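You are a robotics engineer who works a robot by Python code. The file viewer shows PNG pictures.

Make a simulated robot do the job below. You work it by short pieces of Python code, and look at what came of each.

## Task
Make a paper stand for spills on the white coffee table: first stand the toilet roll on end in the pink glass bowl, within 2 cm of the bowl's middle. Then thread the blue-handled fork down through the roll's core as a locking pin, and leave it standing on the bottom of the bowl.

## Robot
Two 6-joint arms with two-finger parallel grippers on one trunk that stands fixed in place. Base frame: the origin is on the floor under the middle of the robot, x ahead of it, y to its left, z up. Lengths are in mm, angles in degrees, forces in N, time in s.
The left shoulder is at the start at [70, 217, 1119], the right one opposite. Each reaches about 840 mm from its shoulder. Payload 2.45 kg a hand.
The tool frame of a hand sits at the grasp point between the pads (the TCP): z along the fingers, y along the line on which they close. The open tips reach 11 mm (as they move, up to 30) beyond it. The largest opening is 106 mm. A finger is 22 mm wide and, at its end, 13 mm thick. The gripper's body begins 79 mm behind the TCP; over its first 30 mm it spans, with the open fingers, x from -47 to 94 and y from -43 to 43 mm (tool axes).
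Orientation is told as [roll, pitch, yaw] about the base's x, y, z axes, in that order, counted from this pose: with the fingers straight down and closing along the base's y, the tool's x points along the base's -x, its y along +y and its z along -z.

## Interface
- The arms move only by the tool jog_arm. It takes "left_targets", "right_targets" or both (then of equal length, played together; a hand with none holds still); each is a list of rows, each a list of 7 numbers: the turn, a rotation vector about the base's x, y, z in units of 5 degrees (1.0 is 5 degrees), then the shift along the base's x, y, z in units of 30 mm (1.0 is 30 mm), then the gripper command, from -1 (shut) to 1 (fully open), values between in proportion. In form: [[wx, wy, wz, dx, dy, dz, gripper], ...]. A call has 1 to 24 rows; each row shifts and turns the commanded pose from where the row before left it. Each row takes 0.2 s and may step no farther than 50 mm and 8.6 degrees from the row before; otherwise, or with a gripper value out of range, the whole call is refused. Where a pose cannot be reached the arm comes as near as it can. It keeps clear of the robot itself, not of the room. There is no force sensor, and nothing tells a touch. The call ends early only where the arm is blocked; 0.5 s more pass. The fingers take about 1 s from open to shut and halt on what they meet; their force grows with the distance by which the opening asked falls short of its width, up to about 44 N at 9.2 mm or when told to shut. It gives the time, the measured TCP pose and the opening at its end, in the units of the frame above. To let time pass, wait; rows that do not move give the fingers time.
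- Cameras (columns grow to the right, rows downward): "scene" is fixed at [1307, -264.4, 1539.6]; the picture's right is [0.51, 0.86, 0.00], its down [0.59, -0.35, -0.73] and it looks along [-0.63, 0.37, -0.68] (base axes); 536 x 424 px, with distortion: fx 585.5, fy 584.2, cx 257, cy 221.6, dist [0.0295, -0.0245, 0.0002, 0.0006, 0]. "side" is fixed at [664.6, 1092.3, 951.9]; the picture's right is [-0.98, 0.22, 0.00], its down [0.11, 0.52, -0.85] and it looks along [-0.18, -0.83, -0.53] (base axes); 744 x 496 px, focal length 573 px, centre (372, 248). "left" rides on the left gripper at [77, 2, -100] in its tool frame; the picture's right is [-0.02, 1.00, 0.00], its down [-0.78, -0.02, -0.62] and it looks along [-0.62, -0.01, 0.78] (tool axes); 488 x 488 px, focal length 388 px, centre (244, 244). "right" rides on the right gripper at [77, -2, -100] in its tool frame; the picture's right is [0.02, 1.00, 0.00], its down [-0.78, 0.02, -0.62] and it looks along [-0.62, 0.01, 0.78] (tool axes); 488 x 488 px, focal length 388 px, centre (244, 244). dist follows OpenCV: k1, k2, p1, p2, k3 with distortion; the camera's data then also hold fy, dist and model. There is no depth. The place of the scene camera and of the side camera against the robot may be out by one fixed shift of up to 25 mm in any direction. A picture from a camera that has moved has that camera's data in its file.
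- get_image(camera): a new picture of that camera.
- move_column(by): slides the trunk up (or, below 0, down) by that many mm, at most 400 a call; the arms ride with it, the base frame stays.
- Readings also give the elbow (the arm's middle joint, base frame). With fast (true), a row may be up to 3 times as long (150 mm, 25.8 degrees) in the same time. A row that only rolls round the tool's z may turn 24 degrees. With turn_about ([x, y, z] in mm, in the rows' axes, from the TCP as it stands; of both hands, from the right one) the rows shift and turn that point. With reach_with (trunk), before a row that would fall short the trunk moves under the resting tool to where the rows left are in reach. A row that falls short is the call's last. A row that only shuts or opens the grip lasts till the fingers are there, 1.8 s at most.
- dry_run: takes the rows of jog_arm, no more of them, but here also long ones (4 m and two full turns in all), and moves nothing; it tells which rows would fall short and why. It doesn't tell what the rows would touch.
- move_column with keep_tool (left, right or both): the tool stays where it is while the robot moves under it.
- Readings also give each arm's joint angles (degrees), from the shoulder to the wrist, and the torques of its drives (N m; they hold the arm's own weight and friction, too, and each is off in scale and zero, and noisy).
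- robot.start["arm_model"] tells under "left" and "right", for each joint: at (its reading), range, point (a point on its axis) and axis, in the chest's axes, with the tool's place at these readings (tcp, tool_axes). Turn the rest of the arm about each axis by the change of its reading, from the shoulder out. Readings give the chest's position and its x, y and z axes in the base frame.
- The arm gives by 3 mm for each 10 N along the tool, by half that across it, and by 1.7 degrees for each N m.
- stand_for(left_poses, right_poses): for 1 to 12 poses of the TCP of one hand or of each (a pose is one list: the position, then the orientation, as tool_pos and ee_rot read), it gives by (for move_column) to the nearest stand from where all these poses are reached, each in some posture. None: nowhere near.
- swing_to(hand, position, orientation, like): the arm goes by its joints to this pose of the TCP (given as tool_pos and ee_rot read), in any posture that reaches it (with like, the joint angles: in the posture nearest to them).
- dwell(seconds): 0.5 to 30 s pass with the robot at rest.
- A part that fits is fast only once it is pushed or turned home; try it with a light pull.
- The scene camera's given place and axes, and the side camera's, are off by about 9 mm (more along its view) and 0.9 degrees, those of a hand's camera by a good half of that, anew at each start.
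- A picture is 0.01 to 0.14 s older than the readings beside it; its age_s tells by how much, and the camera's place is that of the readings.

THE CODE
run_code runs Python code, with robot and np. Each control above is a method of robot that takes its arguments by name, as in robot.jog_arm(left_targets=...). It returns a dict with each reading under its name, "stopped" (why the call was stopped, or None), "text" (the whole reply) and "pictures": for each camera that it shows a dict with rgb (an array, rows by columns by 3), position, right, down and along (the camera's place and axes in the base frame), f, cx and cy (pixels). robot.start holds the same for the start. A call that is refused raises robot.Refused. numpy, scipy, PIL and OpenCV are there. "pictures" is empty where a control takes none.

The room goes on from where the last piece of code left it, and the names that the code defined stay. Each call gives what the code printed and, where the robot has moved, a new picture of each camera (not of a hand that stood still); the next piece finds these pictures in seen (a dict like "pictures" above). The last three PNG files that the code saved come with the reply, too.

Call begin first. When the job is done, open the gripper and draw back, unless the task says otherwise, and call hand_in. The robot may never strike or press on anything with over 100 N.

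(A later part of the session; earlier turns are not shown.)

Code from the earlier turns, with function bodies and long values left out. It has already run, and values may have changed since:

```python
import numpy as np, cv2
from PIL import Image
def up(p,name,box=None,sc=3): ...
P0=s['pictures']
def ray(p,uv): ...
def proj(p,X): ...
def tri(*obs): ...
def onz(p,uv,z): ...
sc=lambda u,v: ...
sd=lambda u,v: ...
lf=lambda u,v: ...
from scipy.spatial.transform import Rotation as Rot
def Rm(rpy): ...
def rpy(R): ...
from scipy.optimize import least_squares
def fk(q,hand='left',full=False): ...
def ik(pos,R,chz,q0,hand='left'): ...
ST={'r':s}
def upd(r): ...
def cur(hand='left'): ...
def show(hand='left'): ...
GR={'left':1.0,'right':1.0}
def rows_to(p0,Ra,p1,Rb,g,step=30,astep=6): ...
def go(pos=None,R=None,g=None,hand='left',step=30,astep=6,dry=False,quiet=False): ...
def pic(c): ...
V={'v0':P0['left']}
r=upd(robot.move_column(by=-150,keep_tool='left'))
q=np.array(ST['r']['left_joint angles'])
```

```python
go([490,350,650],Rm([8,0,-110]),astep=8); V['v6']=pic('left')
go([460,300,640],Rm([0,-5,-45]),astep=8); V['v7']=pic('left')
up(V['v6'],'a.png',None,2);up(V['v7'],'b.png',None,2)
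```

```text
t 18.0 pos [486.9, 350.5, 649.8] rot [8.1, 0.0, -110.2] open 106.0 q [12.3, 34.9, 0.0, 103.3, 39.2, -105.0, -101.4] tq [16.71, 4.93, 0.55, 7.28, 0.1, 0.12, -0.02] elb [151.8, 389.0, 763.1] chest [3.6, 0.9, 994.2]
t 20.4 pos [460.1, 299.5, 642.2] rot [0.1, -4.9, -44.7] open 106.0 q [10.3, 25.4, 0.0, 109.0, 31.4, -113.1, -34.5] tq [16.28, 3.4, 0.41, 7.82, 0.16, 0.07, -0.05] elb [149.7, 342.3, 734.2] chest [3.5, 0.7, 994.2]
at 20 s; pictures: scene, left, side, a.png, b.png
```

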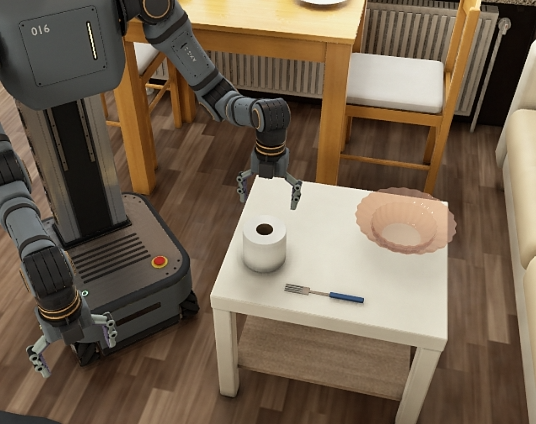

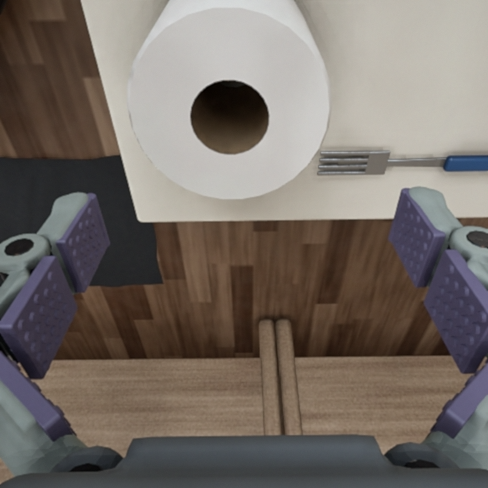

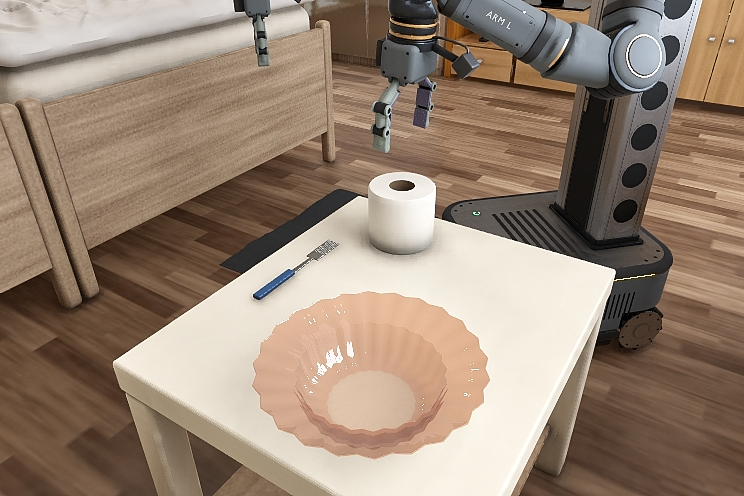

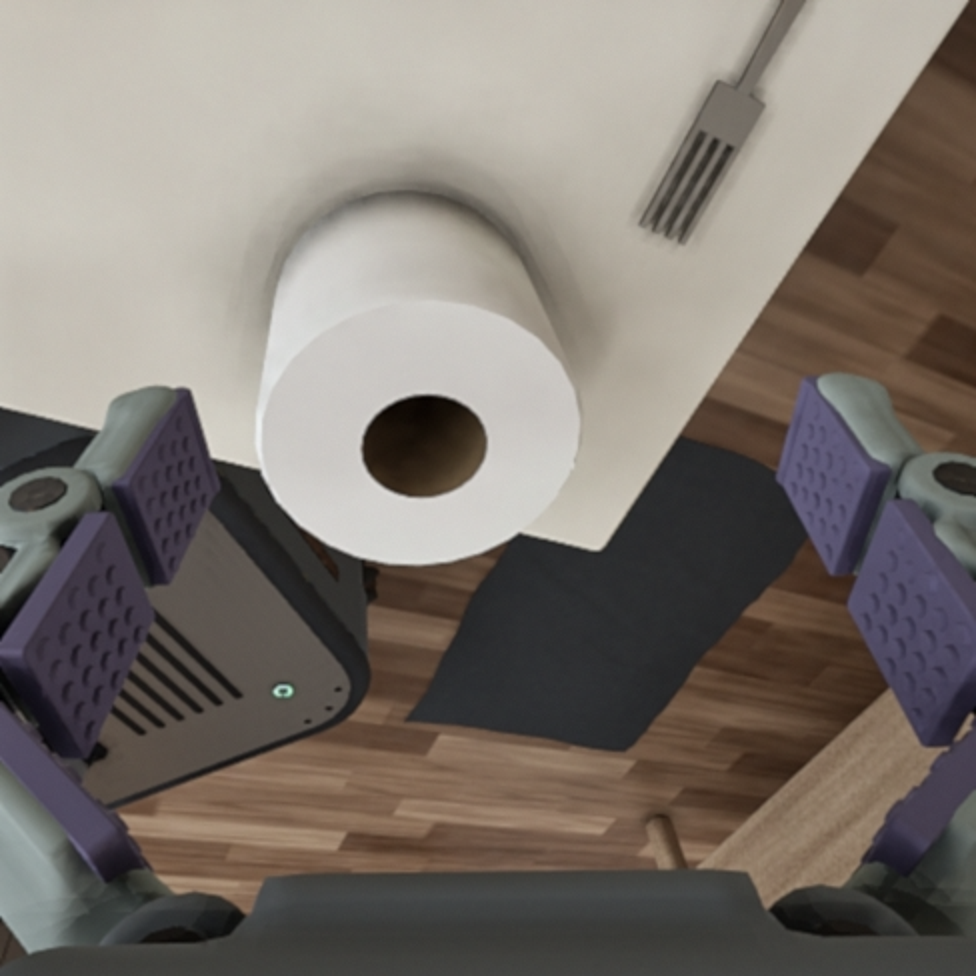

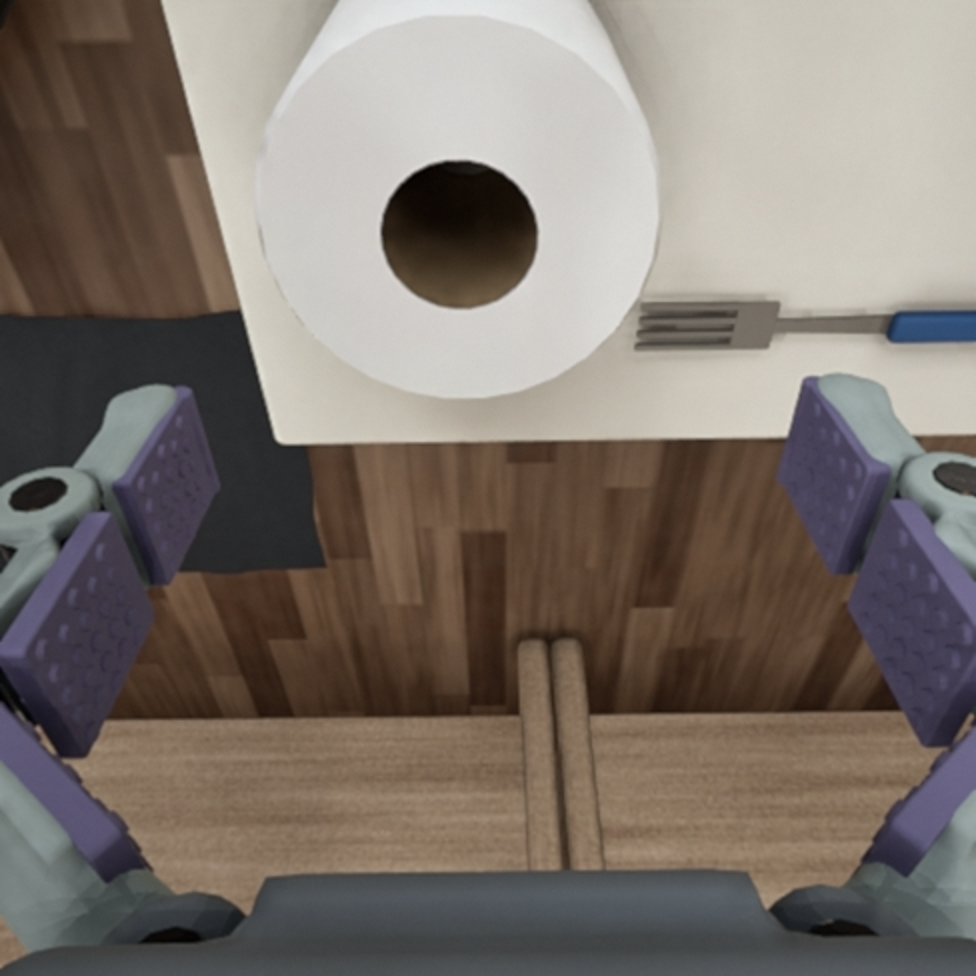

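```python
V['scene']=P0['scene'];V['side']=P0['side']
def h(v,u,w): return (v,(u/2,w/2))
def scn(u,v): return ('scene',(200+u/4,160+v/4))
def sid(u,v): return ('side',(100+u/2.4,160+v/2.4))
OBS={
'cA':[h('v0',534,745),h('v1',769,740),h('v2',736,664),scn(990,716),sid(31,487)],
'cB':[h('v1',141,287),h('v6',601,551),h('v7',277,444),scn(42,541),sid(622,86)],
'cC':[scn(228,59),sid(1238,263)],
'cD':[h('v4',572,542),scn(991,168)],
'fi':[h('v2',443,246),h('v5',389,297),h('v6',718,80),h('v7',779,302),h('v1',565,461),h('v0',267,497),scn(439,510)],
'fo':[h('v2',409,283),h('v5',406,340),h('v6',764,104),h('v7',769,348),h('v1',540,483),h('v0',246,516),scn(434,539),sid(497,230)],
'ti':[h('v2',332,147),h('v5',267,329),h('v6',643,225),h('v7',641,304)],
'to':[h('v2',301,186),h('v5',287,366),h('v6',681,242),h('v7',636,347),h('v1',468,425)],
'mat':[h('v5',350,594),h('v7',327,567),('side',(221,264))],
}
def dark_contour(p,seed,thr=130):
    g=cv2.cvtColor(cv2.resize(p['rgb'],None,fx=4,fy=4,interpolation=cv2.INTER_CUBIC),cv2.COLOR_RGB2GRAY)
    m=(g<thr).astype(np.uint8); n,l=cv2.connectedComponents(m); m=(l==l[int(seed[1]*4),int(seed[0]*4)]).astype(np.uint8)
    c=max(cv2.findContours(m,cv2.RETR_EXTERNAL,cv2.CHAIN_APPROX_NONE)[0],key=len)[:,0,:]
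    return (c[np.linspace(0,len(c)-1,16,endpoint=False).astype(int)]+.5)/4
CIR={'hole':[(v,dark_contour(V[v],sd_,t)) for v,sd_,t in (('v0',(28,185),140),('v1',(250,145),130),('v6',(212,222),130),('v7',(230,117),130),('side',(402,185),160),('scene',(264.5,229),150))]}
CIR['bot']=[('v3',np.array([(381,262),(594,262),(487,174),(487,360),(410,198),(562,198),(412,332),(562,332)])/2),
 ('v4',np.array([(329,275),(552,272),(440,180),(440,373),(361,207),(519,205),(362,343),(520,341)])/2),
 ('side',np.array([(546,582),(757,582),(652,505)])/2.4+[100,160]),
 ('v0',np.array([(678,460),(745,523)])/2),('scene',np.array([(727,296),(882,312),(800,253)])/4+[200,160])]
CIR['rollo']=[('v1',np.array([(352,275),(650,275),(500,414),(500,140)])/2),('v6',np.array([(256,435),(580,430),(420,564),(420,301)])/2),('v7',np.array([(256,200),(659,200),(460,398),(460,15)])/2)]
def corr(p,x):
    M=np.array([p['right'],p['down'],p['along']]).T
    u,_,vt=np.linalg.svd(M);M=u@vt
    M2=M@Rot.from_rotvec(x[3:6],degrees=True).as_matrix()
    q=dict(p);q['position']=np.array(p['position'])+M@x[:3];q['right'],q['down'],q['along']=M2.T
    return q
names=list(OBS)
def cams(x): return {k:corr(p,x[6:12] if k=='scene' else x[12:18] if k=='side' else x[:6]) for k,p in V.items()}
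def onz2(p,uv,z):
    o,d=ray(p,uv); return o+d*(z-o[2])/d[2]
def res(x,pr=False):
    C=cams(x); r=[x[:3]/3,x[3:6]/.5,x[6:9]/15,x[9:12]/.7,x[12:15]/15,x[15:18]/.7]
    for i,n in enumerate(names):
        X=x[18+3*i:21+3*i]
        for v,uv in OBS[n]:
            e=proj(C[v],X)-uv; r.append(e)
            if pr: print(n,v,e.round(1))
    y=x[18+3*len(names):]
    for n,c,rad in (('hole',y[0:3],y[3]),('bot',y[4:7],y[7]),('rollo',y[0:3],y[8])):
        for v,pts in CIR[n]:
            e=np.array([np.linalg.norm(onz2(C[v],uv,c[2])[:2]-c[:2])-rad for uv in pts])
            e=e*C[v]['f']/np.linalg.norm(C[v]['position']-c)
            r.append(e*np.sqrt(4/len(pts)))
            if pr: print(n,v,np.abs(e).mean().round(1))
    zs=x[18+2:18+12:3]; r.append((zs-zs.mean())/1.0)
    return np.concatenate(r)
x0=np.r_[np.zeros(18),np.concatenate([tri(*[(V[v],uv) for v,uv in OBS[n]])[0] for n in names]),441,287,550,20,562,627,455,50,54]
sol=least_squares(res,x0,loss='soft_l1'); X=sol.x; res(X,True)
print(X[:18].round(2).reshape(3,6))
for i,n in enumerate(names): print(n,X[18+3*i:21+3*i].round(1))
print(X[18+3*len(names):].round(1))
```

```text
cA v0 [0.2 0.5]
cA v1 [ 0.7 -0.1]
cA v2 [-0.2  0.2]
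cA scene [-0.3  0.7]
cA side [ 0.3 -0.1]
cB v1 [-0.6 -0.2]
cB v6 [-0.5  0.1]
cB v7 [ 0.9 -0.2]
cB scene [0.2 0.3]
cB side [-0.4  0. ]
cC scene [-0.2 -0.4]
cC side [-0.1  0.2]
cD v4 [-0.   0.3]
cD scene [-0.4  0.3]
fi v2 [-0.4  0.8]
fi v5 [-0.2  0.1]
fi v6 [-0.3 -0.1]
fi v7 [0.5 0.3]
fi v1 [ 0.7 -0.7]
fi v0 [-0.3 -0.8]
fi scene [0.  0.3]
fo v2 [-0.1  0.5]
fo v5 [0.1 0. ]
fo v6 [ 0.1 -0.1]
fo v7 [-0.1 -0.1]
fo v1 [-0.4 -0.4]
fo v0 [ 0.6 -0.3]
fo scene [-0.2 -0.4]
fo side [ 0.2 -0.4]
ti v2 [-0.5  0.1]
ti v5 [0.2 0.3]
ti v6 [-1.6 -0.4]
ti v7 [0.3 0.2]
to v2 [-0.1  0.2]
to v5 [0.  0.6]
to v6 [-0.1  0. ]
to v7 [ 0.5 -0.2]
to v1 [ 0.  -1.1]
mat v5 [0.2 0.3]
mat v7 [-0.  -0.1]
mat side [0.1 0.1]
hole v0 0.4
hole v1 0.3
hole v6 0.4
hole v7 0.4
hole side 0.4
hole scene 0.2
bot v3 1.0
bot v4 1.0
bot side 0.3
bot v0 1.0
bot scene 0.3
rollo v1 1.1
rollo v6 0.7
rollo v7 0.7
[[-2.45  1.5  -5.83  0.18  0.29 -0.23]
 [11.06 14.44 -5.28  0.13  0.5   0.62]
 [-8.34  9.48  2.65  0.3  -0.67  0.04]]
cA [882.5 502.6 446.3]
cB [495.6 113.6 446.8]
cC [156.2 450.9 446.5]
cD [544.1 839.8 446.4]
fi [601.9 327.7 449.8]
fo [617.4 312.5 450.6]
ti [561.5 286.4 448.7]
to [575.7 272.4 450.2]
mat [ 824.3 -405.7    3.4]
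[457.1 289.6 546.4  20.4 580.9 637.2 448.5  50.6  52. ]
at 20 s; pictures: none, as the robot has not moved
```

```python
def cam(c):
    p=pic(c); return corr(p,X[6:12] if c=='scene' else X[12:18] if c=='side' else X[:6])
C=cams(X)
print('handle start',tri((C['v2'],(511/2,344/2)),(C['v5'],(507/2,292/2)),(C['v7'],(891/2,328/2)),(C['v1'],(611/2,521/2))))
print('handle end',tri((C['v2'],(621/2,441/2)),(C['v5'],(696/2,246/2)),(C['v1'],(689/2,585/2)),(C['side'],(100+375/2.4,160+327/2.4))))
# rim tips
tips={'v3':[(446,26),(555,30),(342,53),(655,64),(257,106),(733,122),(201,175),(780,193),(174,250),(799,266),(175,320),(794,334)],
 'v4':[(406,17),(525,33),(292,37),(628,78),(196,86),(705,147),(130,156),(749,222),(99,234),(764,299),(96,307),(755,370)]}
def fr(y):
    r=[np.linalg.norm(onz2(C[v],(u/2,w/2),y[2])[:2]-y[:2])-y[3] for v in tips for u,w in tips[v]]
    r+=[np.linalg.norm(onz2(C['side'],(100+u/2.4,160+w/2.4),y[2])[:2]-y[:2])-y[3] for u,w in [(645,315),(366,489),(365,541),(935,525),(931,476),(659,717),(743,712),(571,712),(491,685),(822,354)]]
    return np.array(r)
o=least_squares(fr,[581,637,520,130]);print('rim',o.x.round(1),np.abs(o.fun).mean())
F={}
ims=[]
for op in (54,35,14):
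    g=op/53-1; GR['left']=g
    upd(robot.jog_arm(left_targets=[[0,0,0,0,0,0,g]]*3)); show()
    F[op]=(cam('left'),cur(),ST['r']['left_opening'])
    ims.append(cv2.resize(F[op][0]['rgb'][100:340,124:364],None,fx=3,fy=3,interpolation=cv2.INTER_CUBIC))
for n,i in zip('abc',ims): Image.fromarray(i).save(n+'.png')
```

```text
handle start (array([644.7, 355.9, 453.5]), [1.1, 0.7, 1.4, 0.5])
handle end (array([700.8, 411. , 453.3]), [0.8, 0.2, 0.3, 1.0])
rim [581.2 637.4 511.4 127.6] 0.5346287317569349
t 21.8 pos [460.4, 299.6, 641.9] rot [0.0, -5.4, -44.8] open 54.7 q [10.1, 25.9, 0.0, 109.0, 32.2, -112.6, -34.3] tq [15.58, 3.6, 0.67, 8.19, 0.11, 0.09, -0.02] elb [148.1, 348.3, 734.9] chest [3.5, 0.6, 994.2]
t 23.0 pos [460.7, 297.1, 641.2] rot [-0.1, -5.4, -44.8] open 35.3 q [10.2, 25.6, 0.0, 108.9, 32.0, -112.7, -34.3] tq [15.17, 3.47, 0.29, 8.19, 0.09, 0.08, 0.04] elb [145.9, 344.3, 735.4] chest [3.5, 0.6, 994.2]
t 24.2 pos [461.9, 299.2, 640.4] rot [-0.2, -5.3, -44.7] open 14.1 q [10.2, 25.8, 0.0, 108.8, 32.2, -112.6, -34.3] tq [15.22, 3.78, 0.29, 8.17, 0.11, 0.11, 0.03] elb [147.0, 346.3, 733.1] chest [3.5, 0.6, 994.2]
at 24 s; pictures: scene, left, side, a.png, b.png, c.png
```

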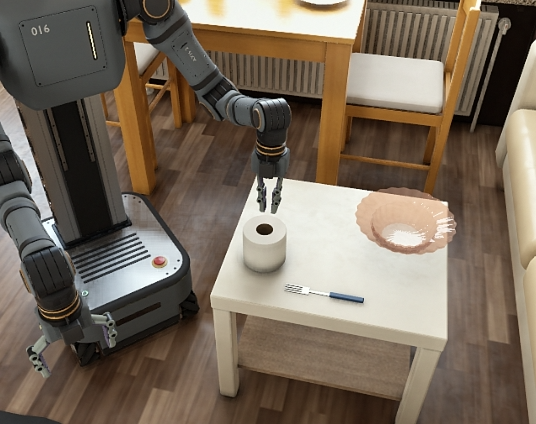

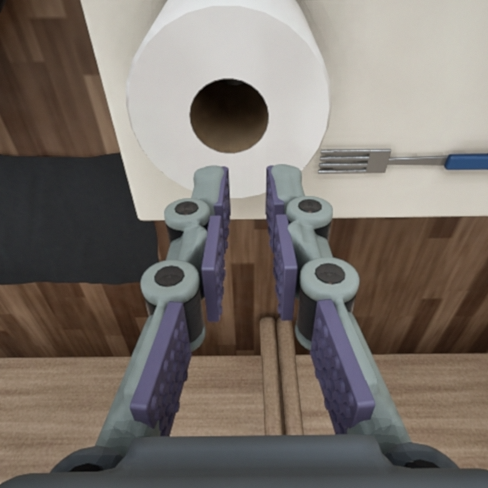

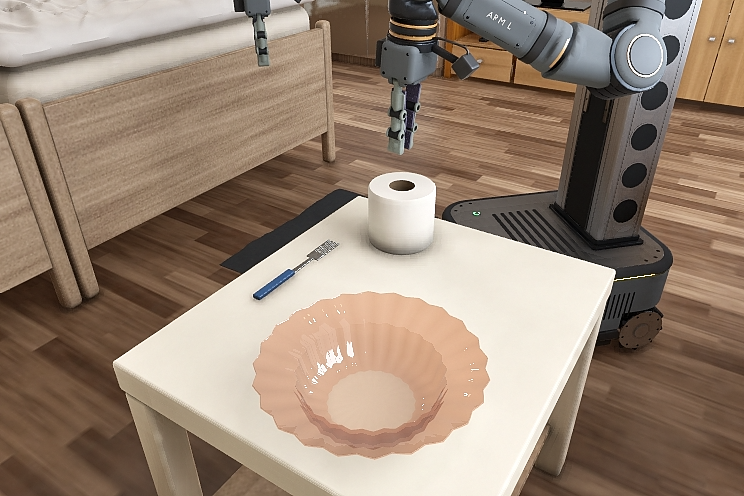

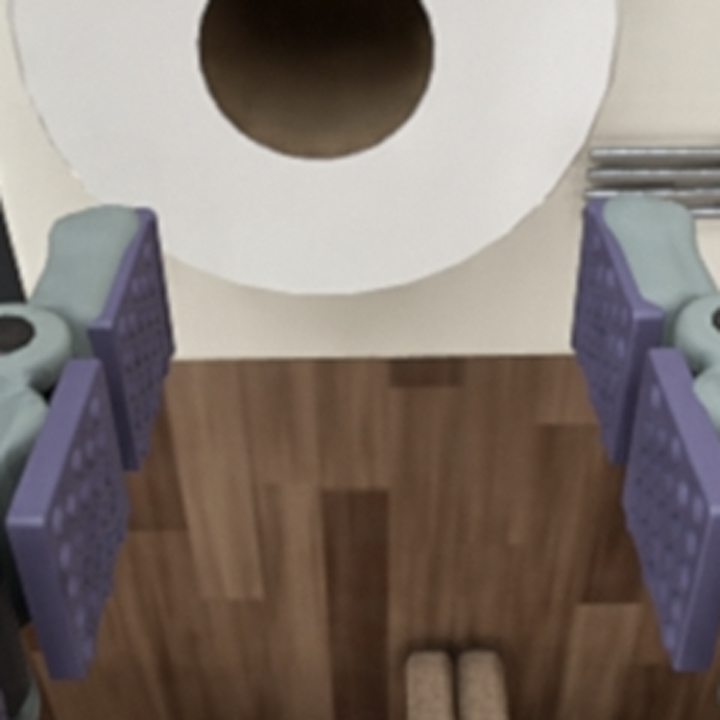

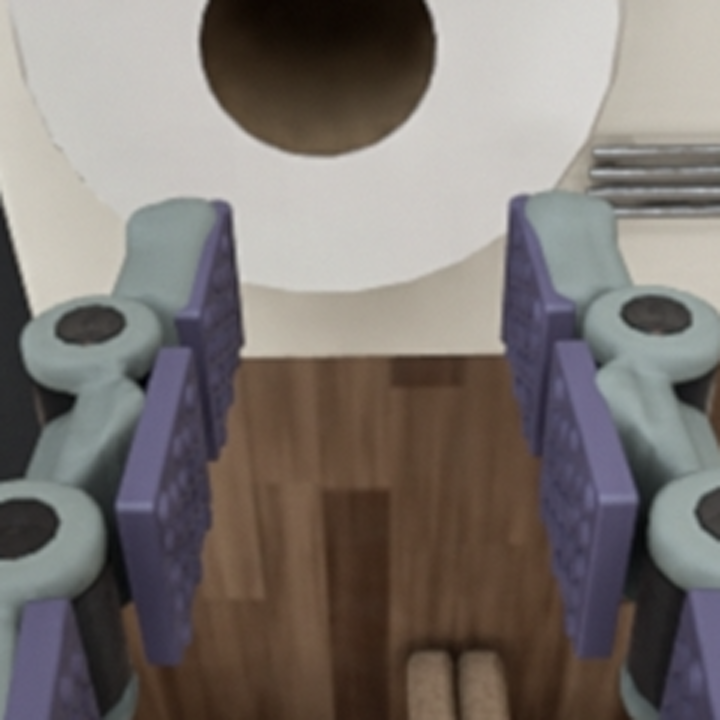

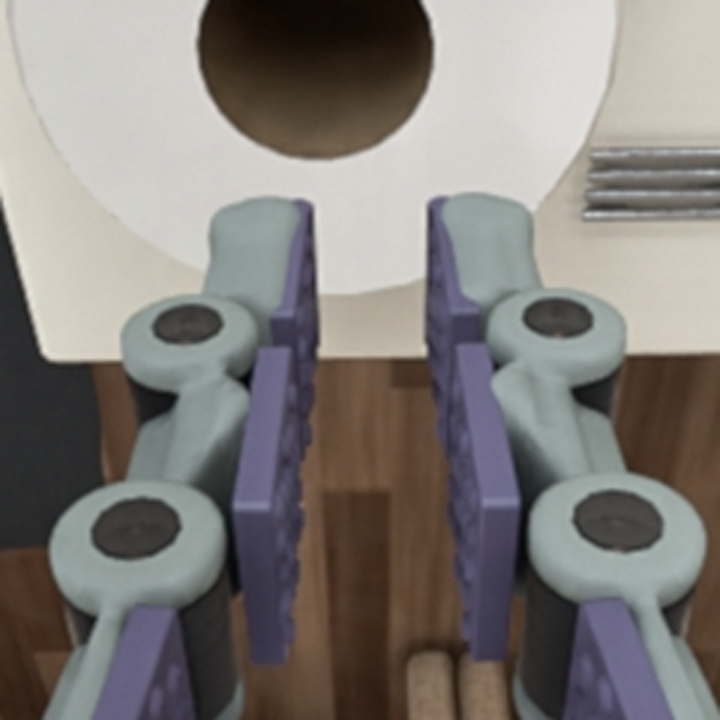

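```python
def intool(p,pose):
    t,R=pose; q=dict(p); q['position']=R.T@(p['position']-t)
    for k in('right','down','along'): q[k]=R.T@p[k]
    return q
def onax(p,uv,ax,val):
    o,d=ray(p,uv); return (o+d*(val-o[ax])/d[ax]).round(1)
for op,pts in ((54,[(156,212),(174,352),(110,322),(585,202),(572,348),(638,313)]),(35,[(231,204),(243,342),(197,314),(511,198),(502,340),(549,307)]),(14,[(313,203),(319,340),(295,313),(430,198),(426,338),(454,308)])):
    p=intool(F[op][0],F[op][1]); print(op,p['position'].round(1))
    for (u,v),x in zip(pts,[11,-11,11]*2): print('  ',onax(p,(124+u/3,100+v/3),0,x))
HC=intool(F[35][0],F[35][1])
for uv,x in (((191,391),11),((219,486),-11),((806,380),11),((778,478),-11)): print(onax(HC,np.array(uv)/2,0,x))
print('scene tips',proj(corr(P0['scene'],X[6:12]),cur()[0]))
BC=np.array([581.1,637.3]); RC=np.array([457.1,289.6]); SH=np.array([70,217.])
u=(BC-SH)/np.linalg.norm(BC-SH); yaw=np.degrees(np.arctan2(u[1],u[0]))-90; print(u,yaw)
q=np.array(ST['r']['left_joint angles'])
for th in (0,2,4,6):
    Rl=Rot.from_rotvec(np.array([u[1],-u[0],0])*np.radians(th)).as_matrix()
    rel=np.r_[-u*35,90]
    pos=np.r_[BC,450]+Rl@rel; R=Rl@Rm([0,0,yaw])
    print(th,pos.round(1),rpy(R).round(1),R[:,2].round(2),robot.stand_for(left_poses=[list(map(float,np.r_[pos,rpy(R)]))])['text'],[ik(pos,R,cz,q) for cz in (780,830)])
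```

```text
54 [  77.4   -0.9 -106.1]
   [ 11.  -26.8  22.8]
   [-11.  -27.4  24.7]
   [ 11.  -28.3  -2. ]
   [11.  25.9 23.7]
   [-11.   26.5  24.3]
   [11.  27.6 -1.7]
35 [  79.7    0.5 -105.7]
   [ 11.  -16.7  29.1]
   [-11.  -17.   30.4]
   [ 11.  -18.3   3. ]
   [11.  19.1 29.6]
   [-11.   19.3  30. ]
   [11.  20.5  3.5]
14 [  79.4   -1.2 -107.3]
   [11.  -8.  27.1]
   [-11.   -8.2  28.8]
   [11.  -9.2  1.1]
   [11.   6.9 28. ]
   [-11.    6.8  28.9]
   [11.   8.2  1.6]
[ 11.  -51.5   9.8]
[-11.  -52.1  11.3]
[11.  54.5 10.5]
[-11.   54.7  11.5]
scene tips [269.69176929 199.9886333 ]
[0.77237936 0.6351615 ] -50.5680363075836
0 [554.1 615.1 540. ] [  0.    0.  -50.6] [ 0.  0. -1.] by: None [(array([ 79.6,  39.7,   0. ,  10.9,   6.6, -92.7, -89.5]), 3.2), (array([ 73.7,  39.4,   0. ,  10.9,  10.2, -87.7, -89.1]), 6.4)]
2 [551.7 613.1 538.7] [  2.    0.  -50.6] [ 0.03  0.02 -1.  ] by: None [(array([ 67.9,  41. ,   0. ,  27.7,  14.4, -98.5, -86.8]), 0.0), (array([ 66.4,  40.1,   0. ,  21.4,  14.8, -90.9, -87.4]), 0.0)]
4 [549.3 611.1 537.3] [  4.    0.  -50.6] [ 0.05  0.04 -1.  ] by: None [(array([  60.5,   42.5,    0. ,   37.9,   19.6, -100.6,  -84. ]), 0.0), (array([ 57.1,  41.5,   0. ,  34.3,  20.9, -94.1, -84.2]), 0.0)]
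6 [546.9 609.2 535.8] [  6.    0.  -50.6] [ 0.08  0.07 -0.99] by: None [(array([  55. ,   43.9,    0. ,   45.2,   23.6, -101.1,  -81.5]), 0.0), (array([ 51.1,  42.9,   0. ,  42.3,  24.8, -94.8, -81.5]), 0.0)]
at 24 s; pictures: scene, side
```

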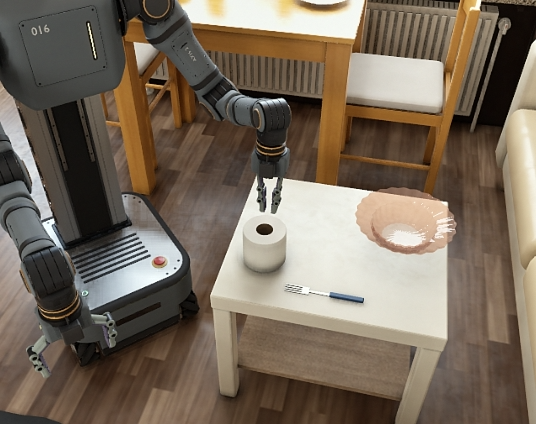

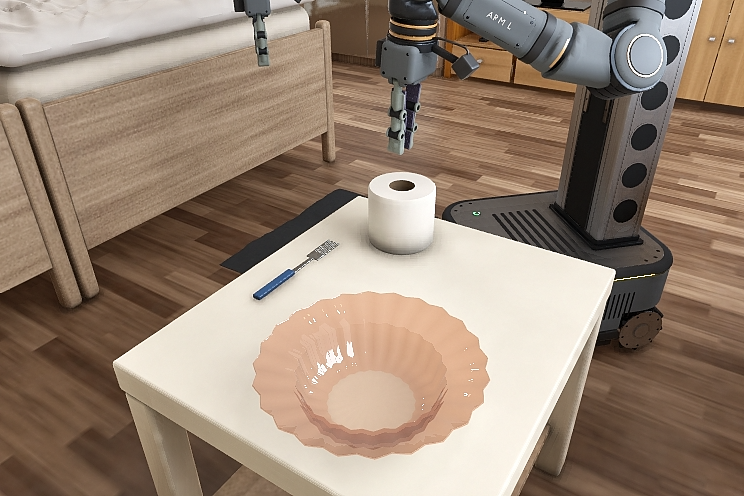

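```python
def dry(poses,hand='left',g=0):
    p0,Ra=cur(hand); rows=[]
    for p,R in poses:
        rows+=rows_to(p0,Ra,p,R,g,1e4,1e4); p0,Ra=np.array(p,float),R
    return robot.dry_run(**{hand+'_targets':rows})['text']
def place_pose(th,dz=0,c=BC):
    Rl=Rot.from_rotvec(np.array([u[1],-u[0],0])*np.radians(th)).as_matrix()
    return np.r_[c,450+dz]+Rl@np.r_[-u*35,92],Rl@Rm([0,0,yaw])
for th in (0,2,3,4,5,6,8,10):
    p,R=place_pose(th,190)
    print(th,dry([([500,500,700],R),(p,R)]), '|', robot.stand_for(left_poses=[list(map(float,np.r_[p,rpy(R)]))])['text'], ik(p,R,994,q))
```

```text
0 left hand would fall short: row 2 (row 2: the arm is stretched; short by 4.0 mm and 0.0 degrees; the last pose is in reach with the trunk moved by -50.0 mm; with reach_with the robot looks for a place from which the rows are in reach) | by: None (array([ 77. ,  39.6,   0. ,  10.9,   8.2, -90.5, -89.3]), 4.2)
2 every row is in reach | by: None (array([ 66.4,  40.7,   0. ,  26.1,  15.1, -95.7, -86.8]), 0.0)
3 every row is in reach | by: None (array([ 62. ,  41.5,   0. ,  32.2,  18.1, -97.2, -85.3]), 0.0)
4 every row is in reach | by: None (array([ 58.6,  42.2,   0. ,  36.9,  20.5, -98. , -83.9]), 0.0)
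5 every row is in reach | by: None (array([ 55.6,  42.9,   0. ,  40.9,  22.6, -98.4, -82.6]), 0.0)
6 every row is in reach | by: None (array([ 52.9,  43.6,   0. ,  44.4,  24.5, -98.5, -81.3]), 0.0)
8 every row is in reach | by: 0.0 (array([ 48. ,  45. ,   0. ,  50.5,  27.8, -98.2, -78.8]), 0.0)
10 every row is in reach | by: 0.0 (array([ 43.7,  46.4,   0. ,  55.7,  30.7, -97.3, -76.3]), 0.0)
at 24 s; pictures: scene, side
```

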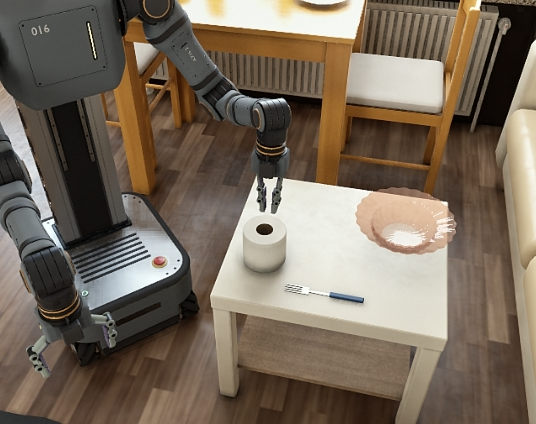

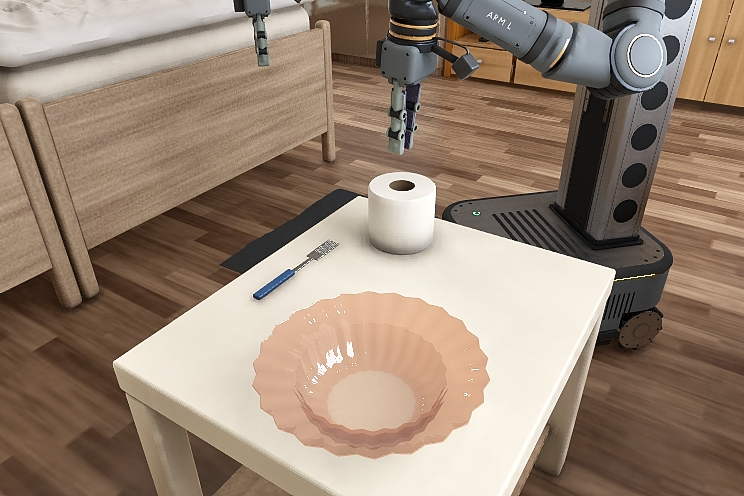

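```python
G=np.r_[RC-35*u,549]; RG=Rm([0,0,yaw])
for cz in (994,1060,1100):
    print(cz,[ik(G+[0,0,dz],RG,cz,q) for dz in (0,40,110)])
r=upd(robot.move_column(by=70,keep_tool='left')); show()
go(G+[0,0,45],RG,g=50/53-1,step=20)
p=cam('left'); 
def overlay(p,polys,sc=2,box=None):
    im=cv2.resize(p['rgb'],None,fx=sc,fy=sc,interpolation=cv2.INTER_CUBIC).copy()
    for P,col in polys:
        pts=np.atleast_2d(proj(p,P))*sc-.5
        if len(pts)==1: cv2.circle(im,tuple(int(a) for a in pts[0]),3,col,1)
        else: cv2.polylines(im,[(pts*16).astype(np.int32)],False,col,1,cv2.LINE_AA,4)
    if box: im=im[int(box[1]*sc):int(box[3]*sc),int(box[0]*sc):int(box[2]*sc)]
    return Image.fromarray(im)
def circ(c,r,z,n=48):
    a=np.linspace(0,2*np.pi,n+1); return np.c_[c[0]+r*np.cos(a),c[1]+r*np.sin(a),np.full(n+1,z)]
def rect(y0,y1,z):
    t,R=cur(); P=np.array([t+R@[x,y,24] for x,y in((11,y0),(11,y1),(-11,y1),(-11,y0),(11,y0))]); P[:,2]=z; return P
overlay(p,[(circ(RC,20.4,546.4),(255,0,0)),(circ(RC,52.3,546.4),(255,0,0)),(rect(25,38,546.4),(0,255,0)),(rect(-25,-38,546.4),(0,255,0))]).save('a.png')
```

```text
994 [(array([   2.1,   11.7,    0. ,  104. ,   12.3, -106. ,  -47.6]), 0.0), (array([   4.1,   13.2,    0. ,  109. ,   14.4, -112.6,  -45.9]), 0.0), (array([   4.4,   24.8,    0. ,  117.5,   30.6, -115. ,  -36.8]), 30.0)]
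1060 [(array([  0.9,   9.5,   0. ,  93.7,   9.6, -94.8, -49.9]), 0.0), (array([   1.4,   10.8,    0. ,  100.3,   11.1, -101.6,  -48.6]), 0.0), (array([   4.3,   13.4,    0. ,  109.4,   14.6, -113.3,  -45.7]), 0.0)]
1100 [(array([  1.5,   8.3,   0. ,  86.1,   8.4, -87.8, -51.1]), 0.0), (array([  0.9,   9.5,   0. ,  93.7,   9.6, -94.8, -49.9]), 0.0), (array([   2.3,   11.9,    0. ,  104.5,   12.5, -106.6,  -47.5]), 0.0)]
t 26.1 pos [459.6, 298.3, 641.0] rot [-0.2, -5.3, -44.7] open 14.1 q [6.1, 21.7, 0.0, 102.0, 26.2, -103.1, -39.3] tq [14.23, 3.61, 0.39, 9.09, 0.17, -0.02, 0.06] elb [127.8, 325.0, 790.6] chest [3.5, 0.6, 1061.3]
t 27.5 pos [429.8, 267.3, 594.4] rot [0.1, 0.4, -50.6] open 50.2 q [1.5, 10.8, 0.0, 101.6, 10.8, -102.8, -48.5] tq [13.44, 1.65, 0.35, 9.2, 0.07, 0.02, -0.01] elb [107.9, 273.6, 770.8] chest [3.3, 0.5, 1061.3]
at 27 s; pictures: scene, right, left, side, a.png
```

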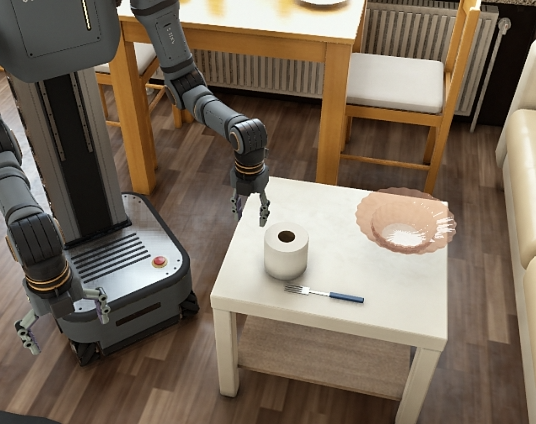

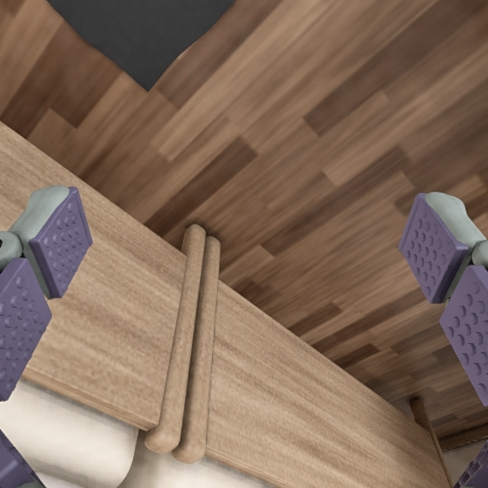

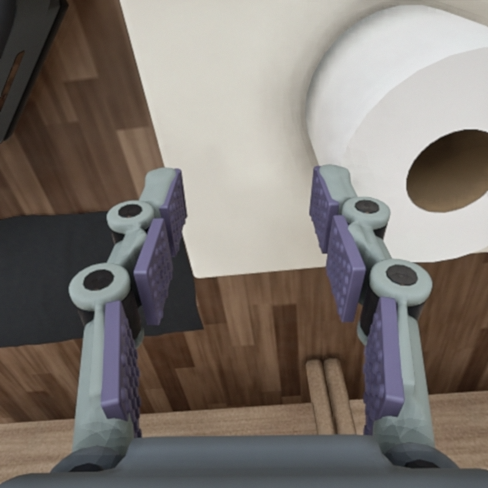

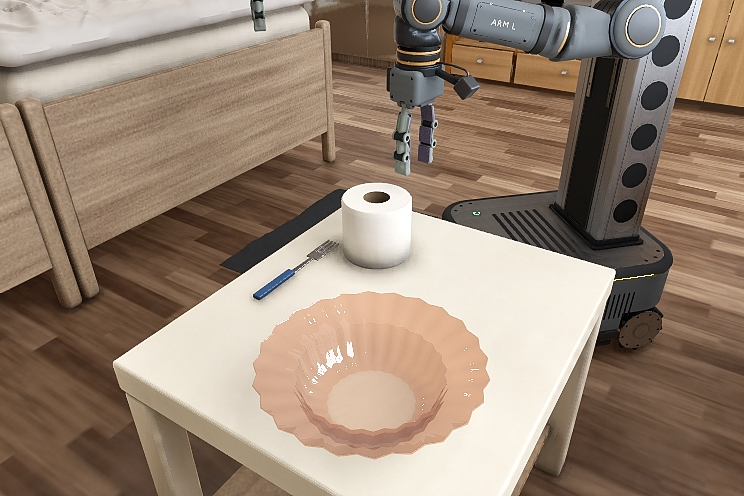

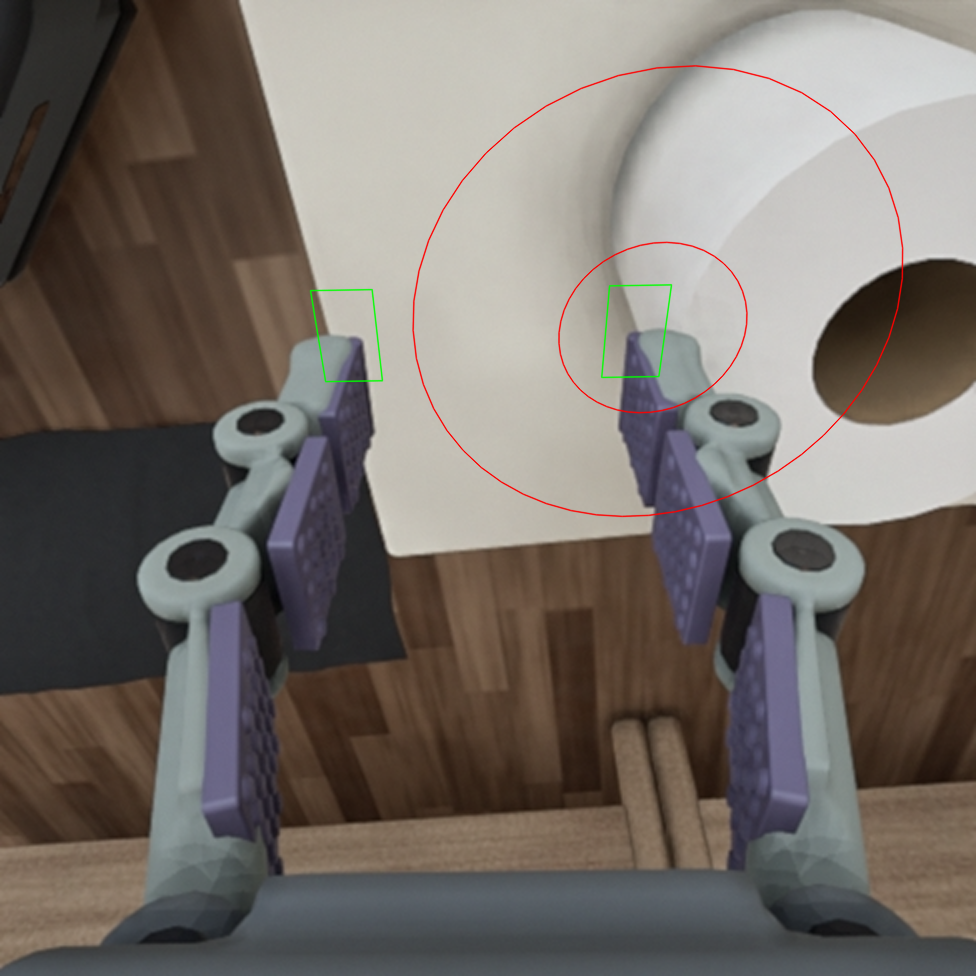

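```python
def fit_hole(p,seed,z=546.4,thr=130,r=None):
    pts=dark_contour(p,seed,thr); W=np.array([onz2(p,uv,z) for uv in pts])
    o=least_squares(lambda y:np.linalg.norm(W[:,:2]-y[:2],axis=1)-y[2],np.r_[W[:,:2].mean(0),20],loss='soft_l1')
    return o.x.round(1),np.abs(o.fun).mean().round(2)
for i in range(2):
    a=cam('side');b=cam('scene')
    print(fit_hole(a,(376,197),thr=160),fit_hole(b,(287,236),thr=150))
    upd(robot.dwell(seconds=2))
show()
overlay(a,[(circ(BC,127.6,511.4),(255,0,0)),(circ(RC,52.3,546.4),(255,0,0)),(np.array([[568.6,279.4,449],[700.8,411,453.3]]),(0,255,0))],3,(230,150,520,470)).save('a.png')
overlay(b,[(circ(BC,127.6,511.4),(255,0,0)),(circ(RC,52.3,546.4),(255,0,0)),(np.array([[568.6,279.4,449],[700.8,411,453.3]]),(0,255,0))],4,(200,160,470,360)).save('b.png')
```

```text
(array([505.5, 321.3,  20.1]), np.float64(0.32)) (array([505.7, 320.7,  20.4]), np.float64(0.19))
(array([505.4, 321.4,  20. ]), np.float64(0.34)) (array([505.7, 320.7,  20.4]), np.float64(0.19))
t 31.5 pos [431.0, 265.8, 594.9] rot [0.2, 0.4, -50.6] open 50.2 q [1.6, 10.6, 0.0, 101.4, 10.5, -102.9, -48.5] tq [13.16, 1.74, 0.4, 9.28, 0.04, 0.03, 0.01] elb [107.8, 270.3, 770.3] chest [3.4, 0.4, 1061.3]
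at 31 s; pictures: scene, side, a.png, b.png
```

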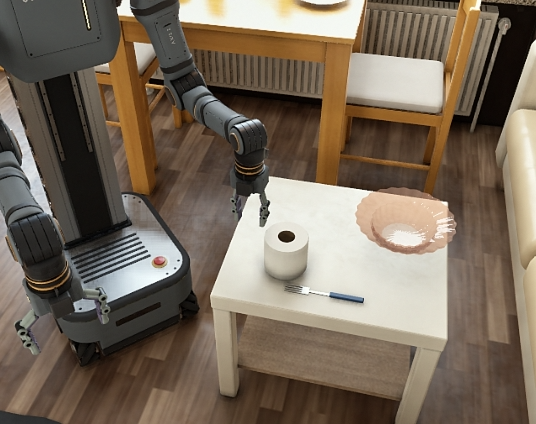

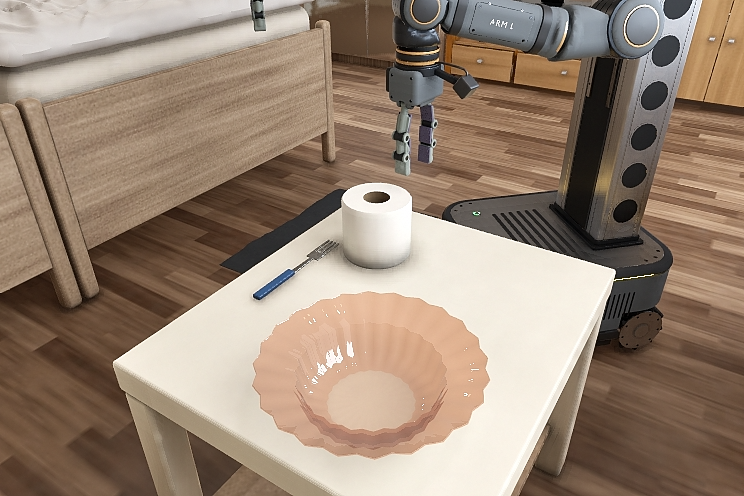

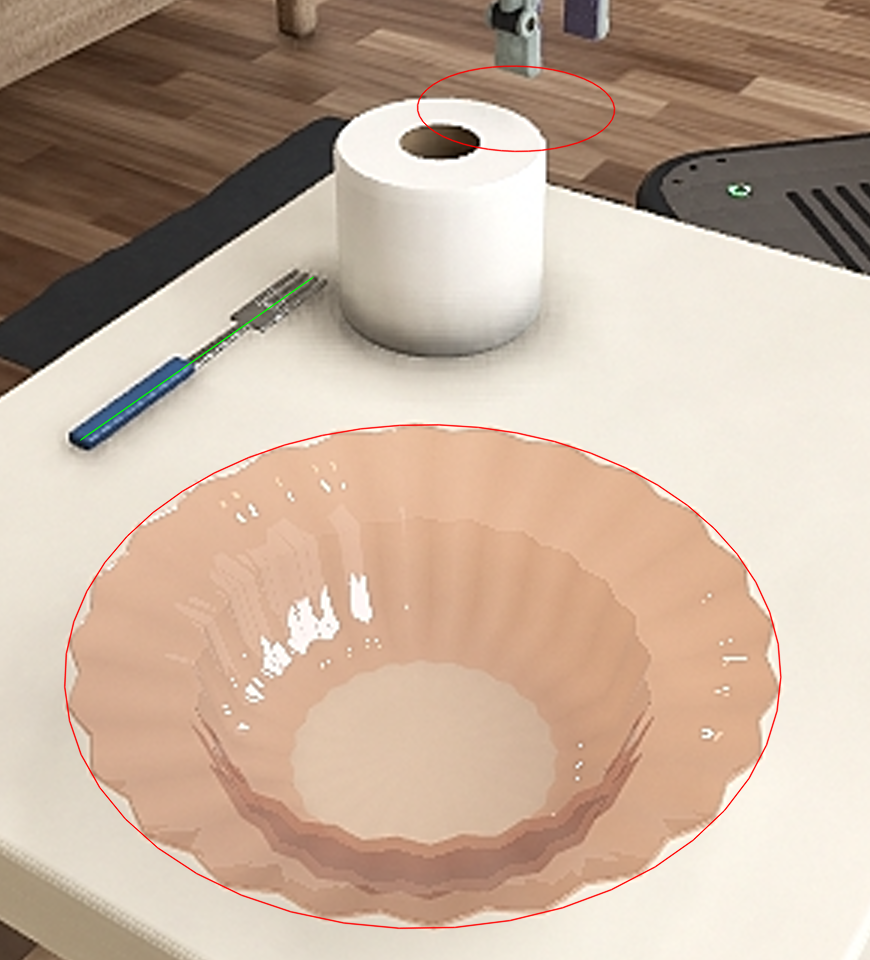

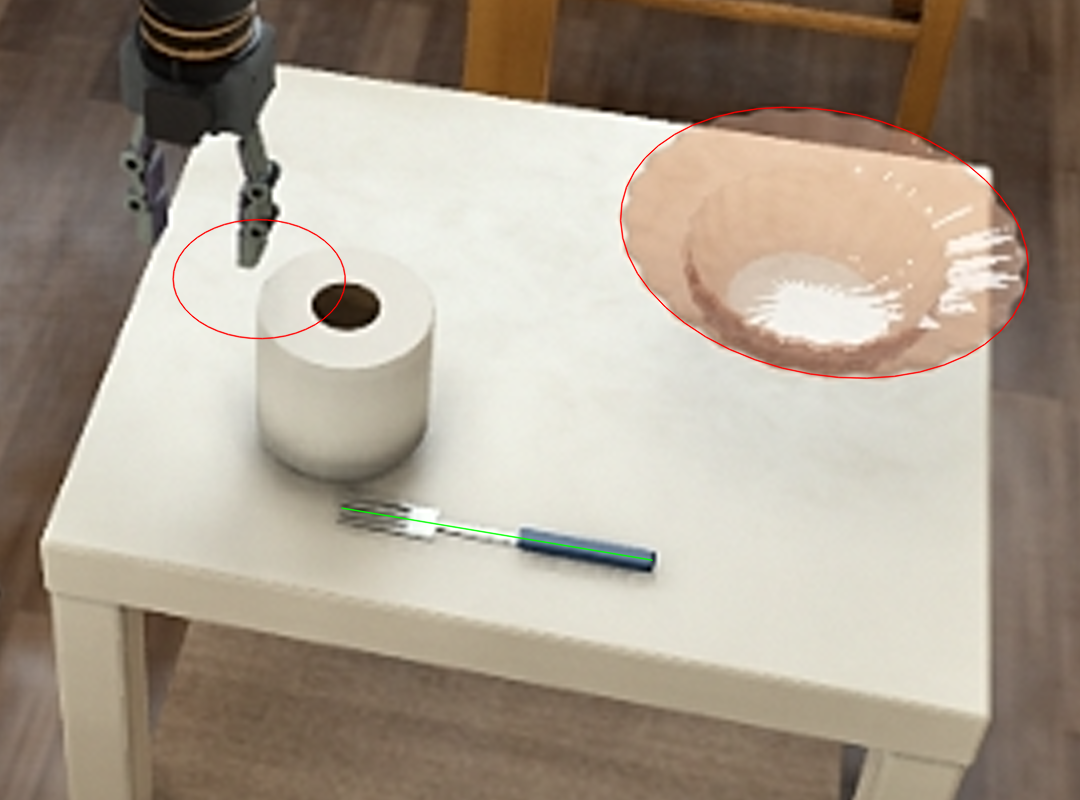

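```python
RC=np.array([505.6,321.0]); G=np.r_[RC-35*u,549]
go(G+[0,0,47],RG,step=20)
p=cam('left')
overlay(p,[(circ(RC,20.4,546.4),(255,0,0)),(circ(RC,52.3,546.4),(255,0,0)),(rect(25,38,546.4),(0,255,0)),(rect(-25,-38,546.4),(0,255,0))]).save('a.png')
print(fit_hole(cam('scene'),(287,236),thr=150))
```

```text
t 32.7 pos [478.1, 302.0, 595.9] rot [0.0, -0.5, -50.6] open 50.2 q [10.7, 15.2, 0.0, 89.7, 15.5, -100.0, -50.6] tq [15.82, 2.55, 0.49, 9.46, 0.03, 0.11, 0.02] elb [152.5, 294.1, 786.6] chest [3.4, 0.5, 1061.3]
(array([144.9, 500.5, 896. ]), np.float64(185.38))
at 33 s; pictures: scene, left, side, a.png
```

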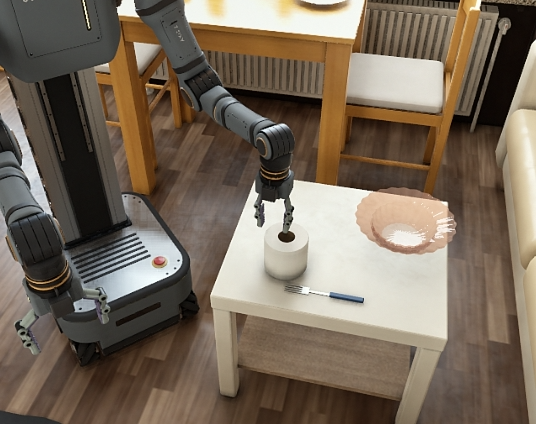

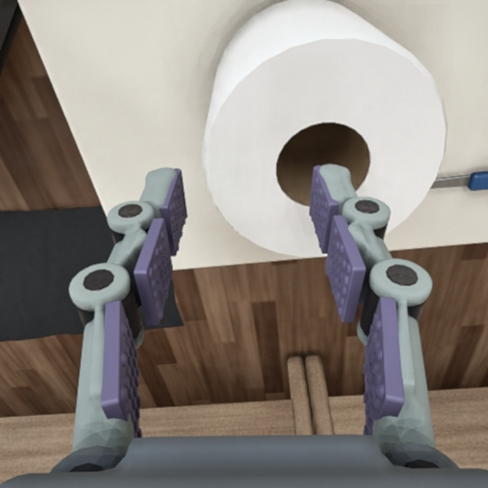

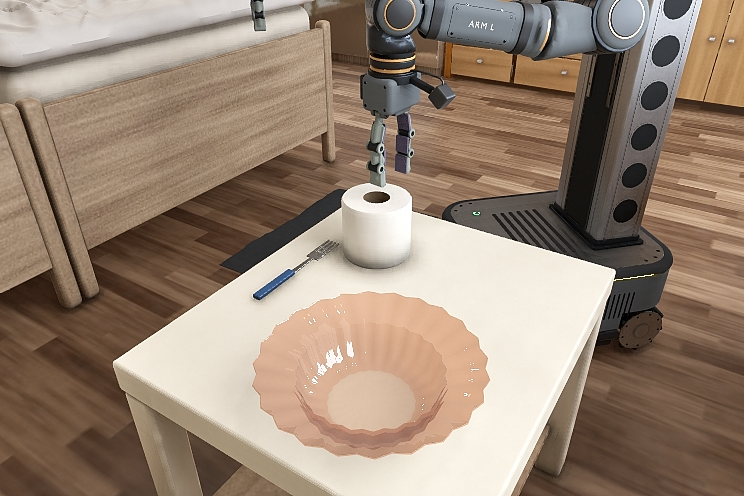

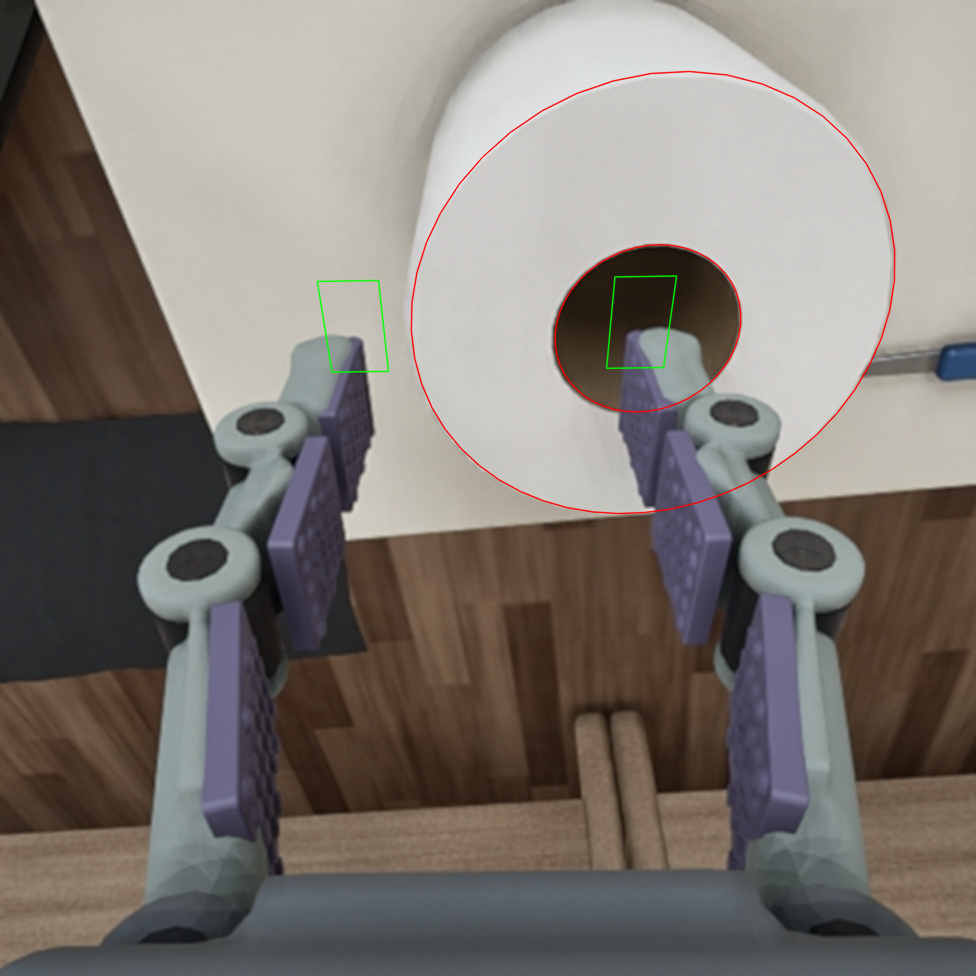

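```python
go(G+[0,0,26],RG,step=12)
go(G,RG,step=8)
p=cam('left')
overlay(p,[(circ(RC,20.4,546.4),(255,0,0)),(circ(RC,52.3,546.4),(255,0,0))]).save('a.png')
up(cam('side'),'b.png',(310,120,450,280),5)
```

```text
t 33.6 pos [478.9, 298.8, 575.2] rot [-0.3, 0.1, -50.7] open 50.2 q [11.1, 13.5, 0.0, 85.8, 13.4, -97.2, -51.6] tq [15.72, 2.1, 0.49, 9.55, 0.0, 0.03, -0.01] elb [153.2, 285.7, 784.9] chest [3.7, 0.5, 1061.3]
t 34.8 pos [478.8, 297.2, 548.7] rot [0.3, 0.3, -50.5] open 50.2 q [10.6, 12.3, 0.0, 81.9, 11.7, -92.6, -52.3] tq [15.6, 2.47, 0.45, 9.75, 0.04, 0.02, 0.03] elb [156.3, 279.7, 782.2] chest [3.6, 0.5, 1061.3]
at 35 s; pictures: scene, left, side, a.png, b.png
```

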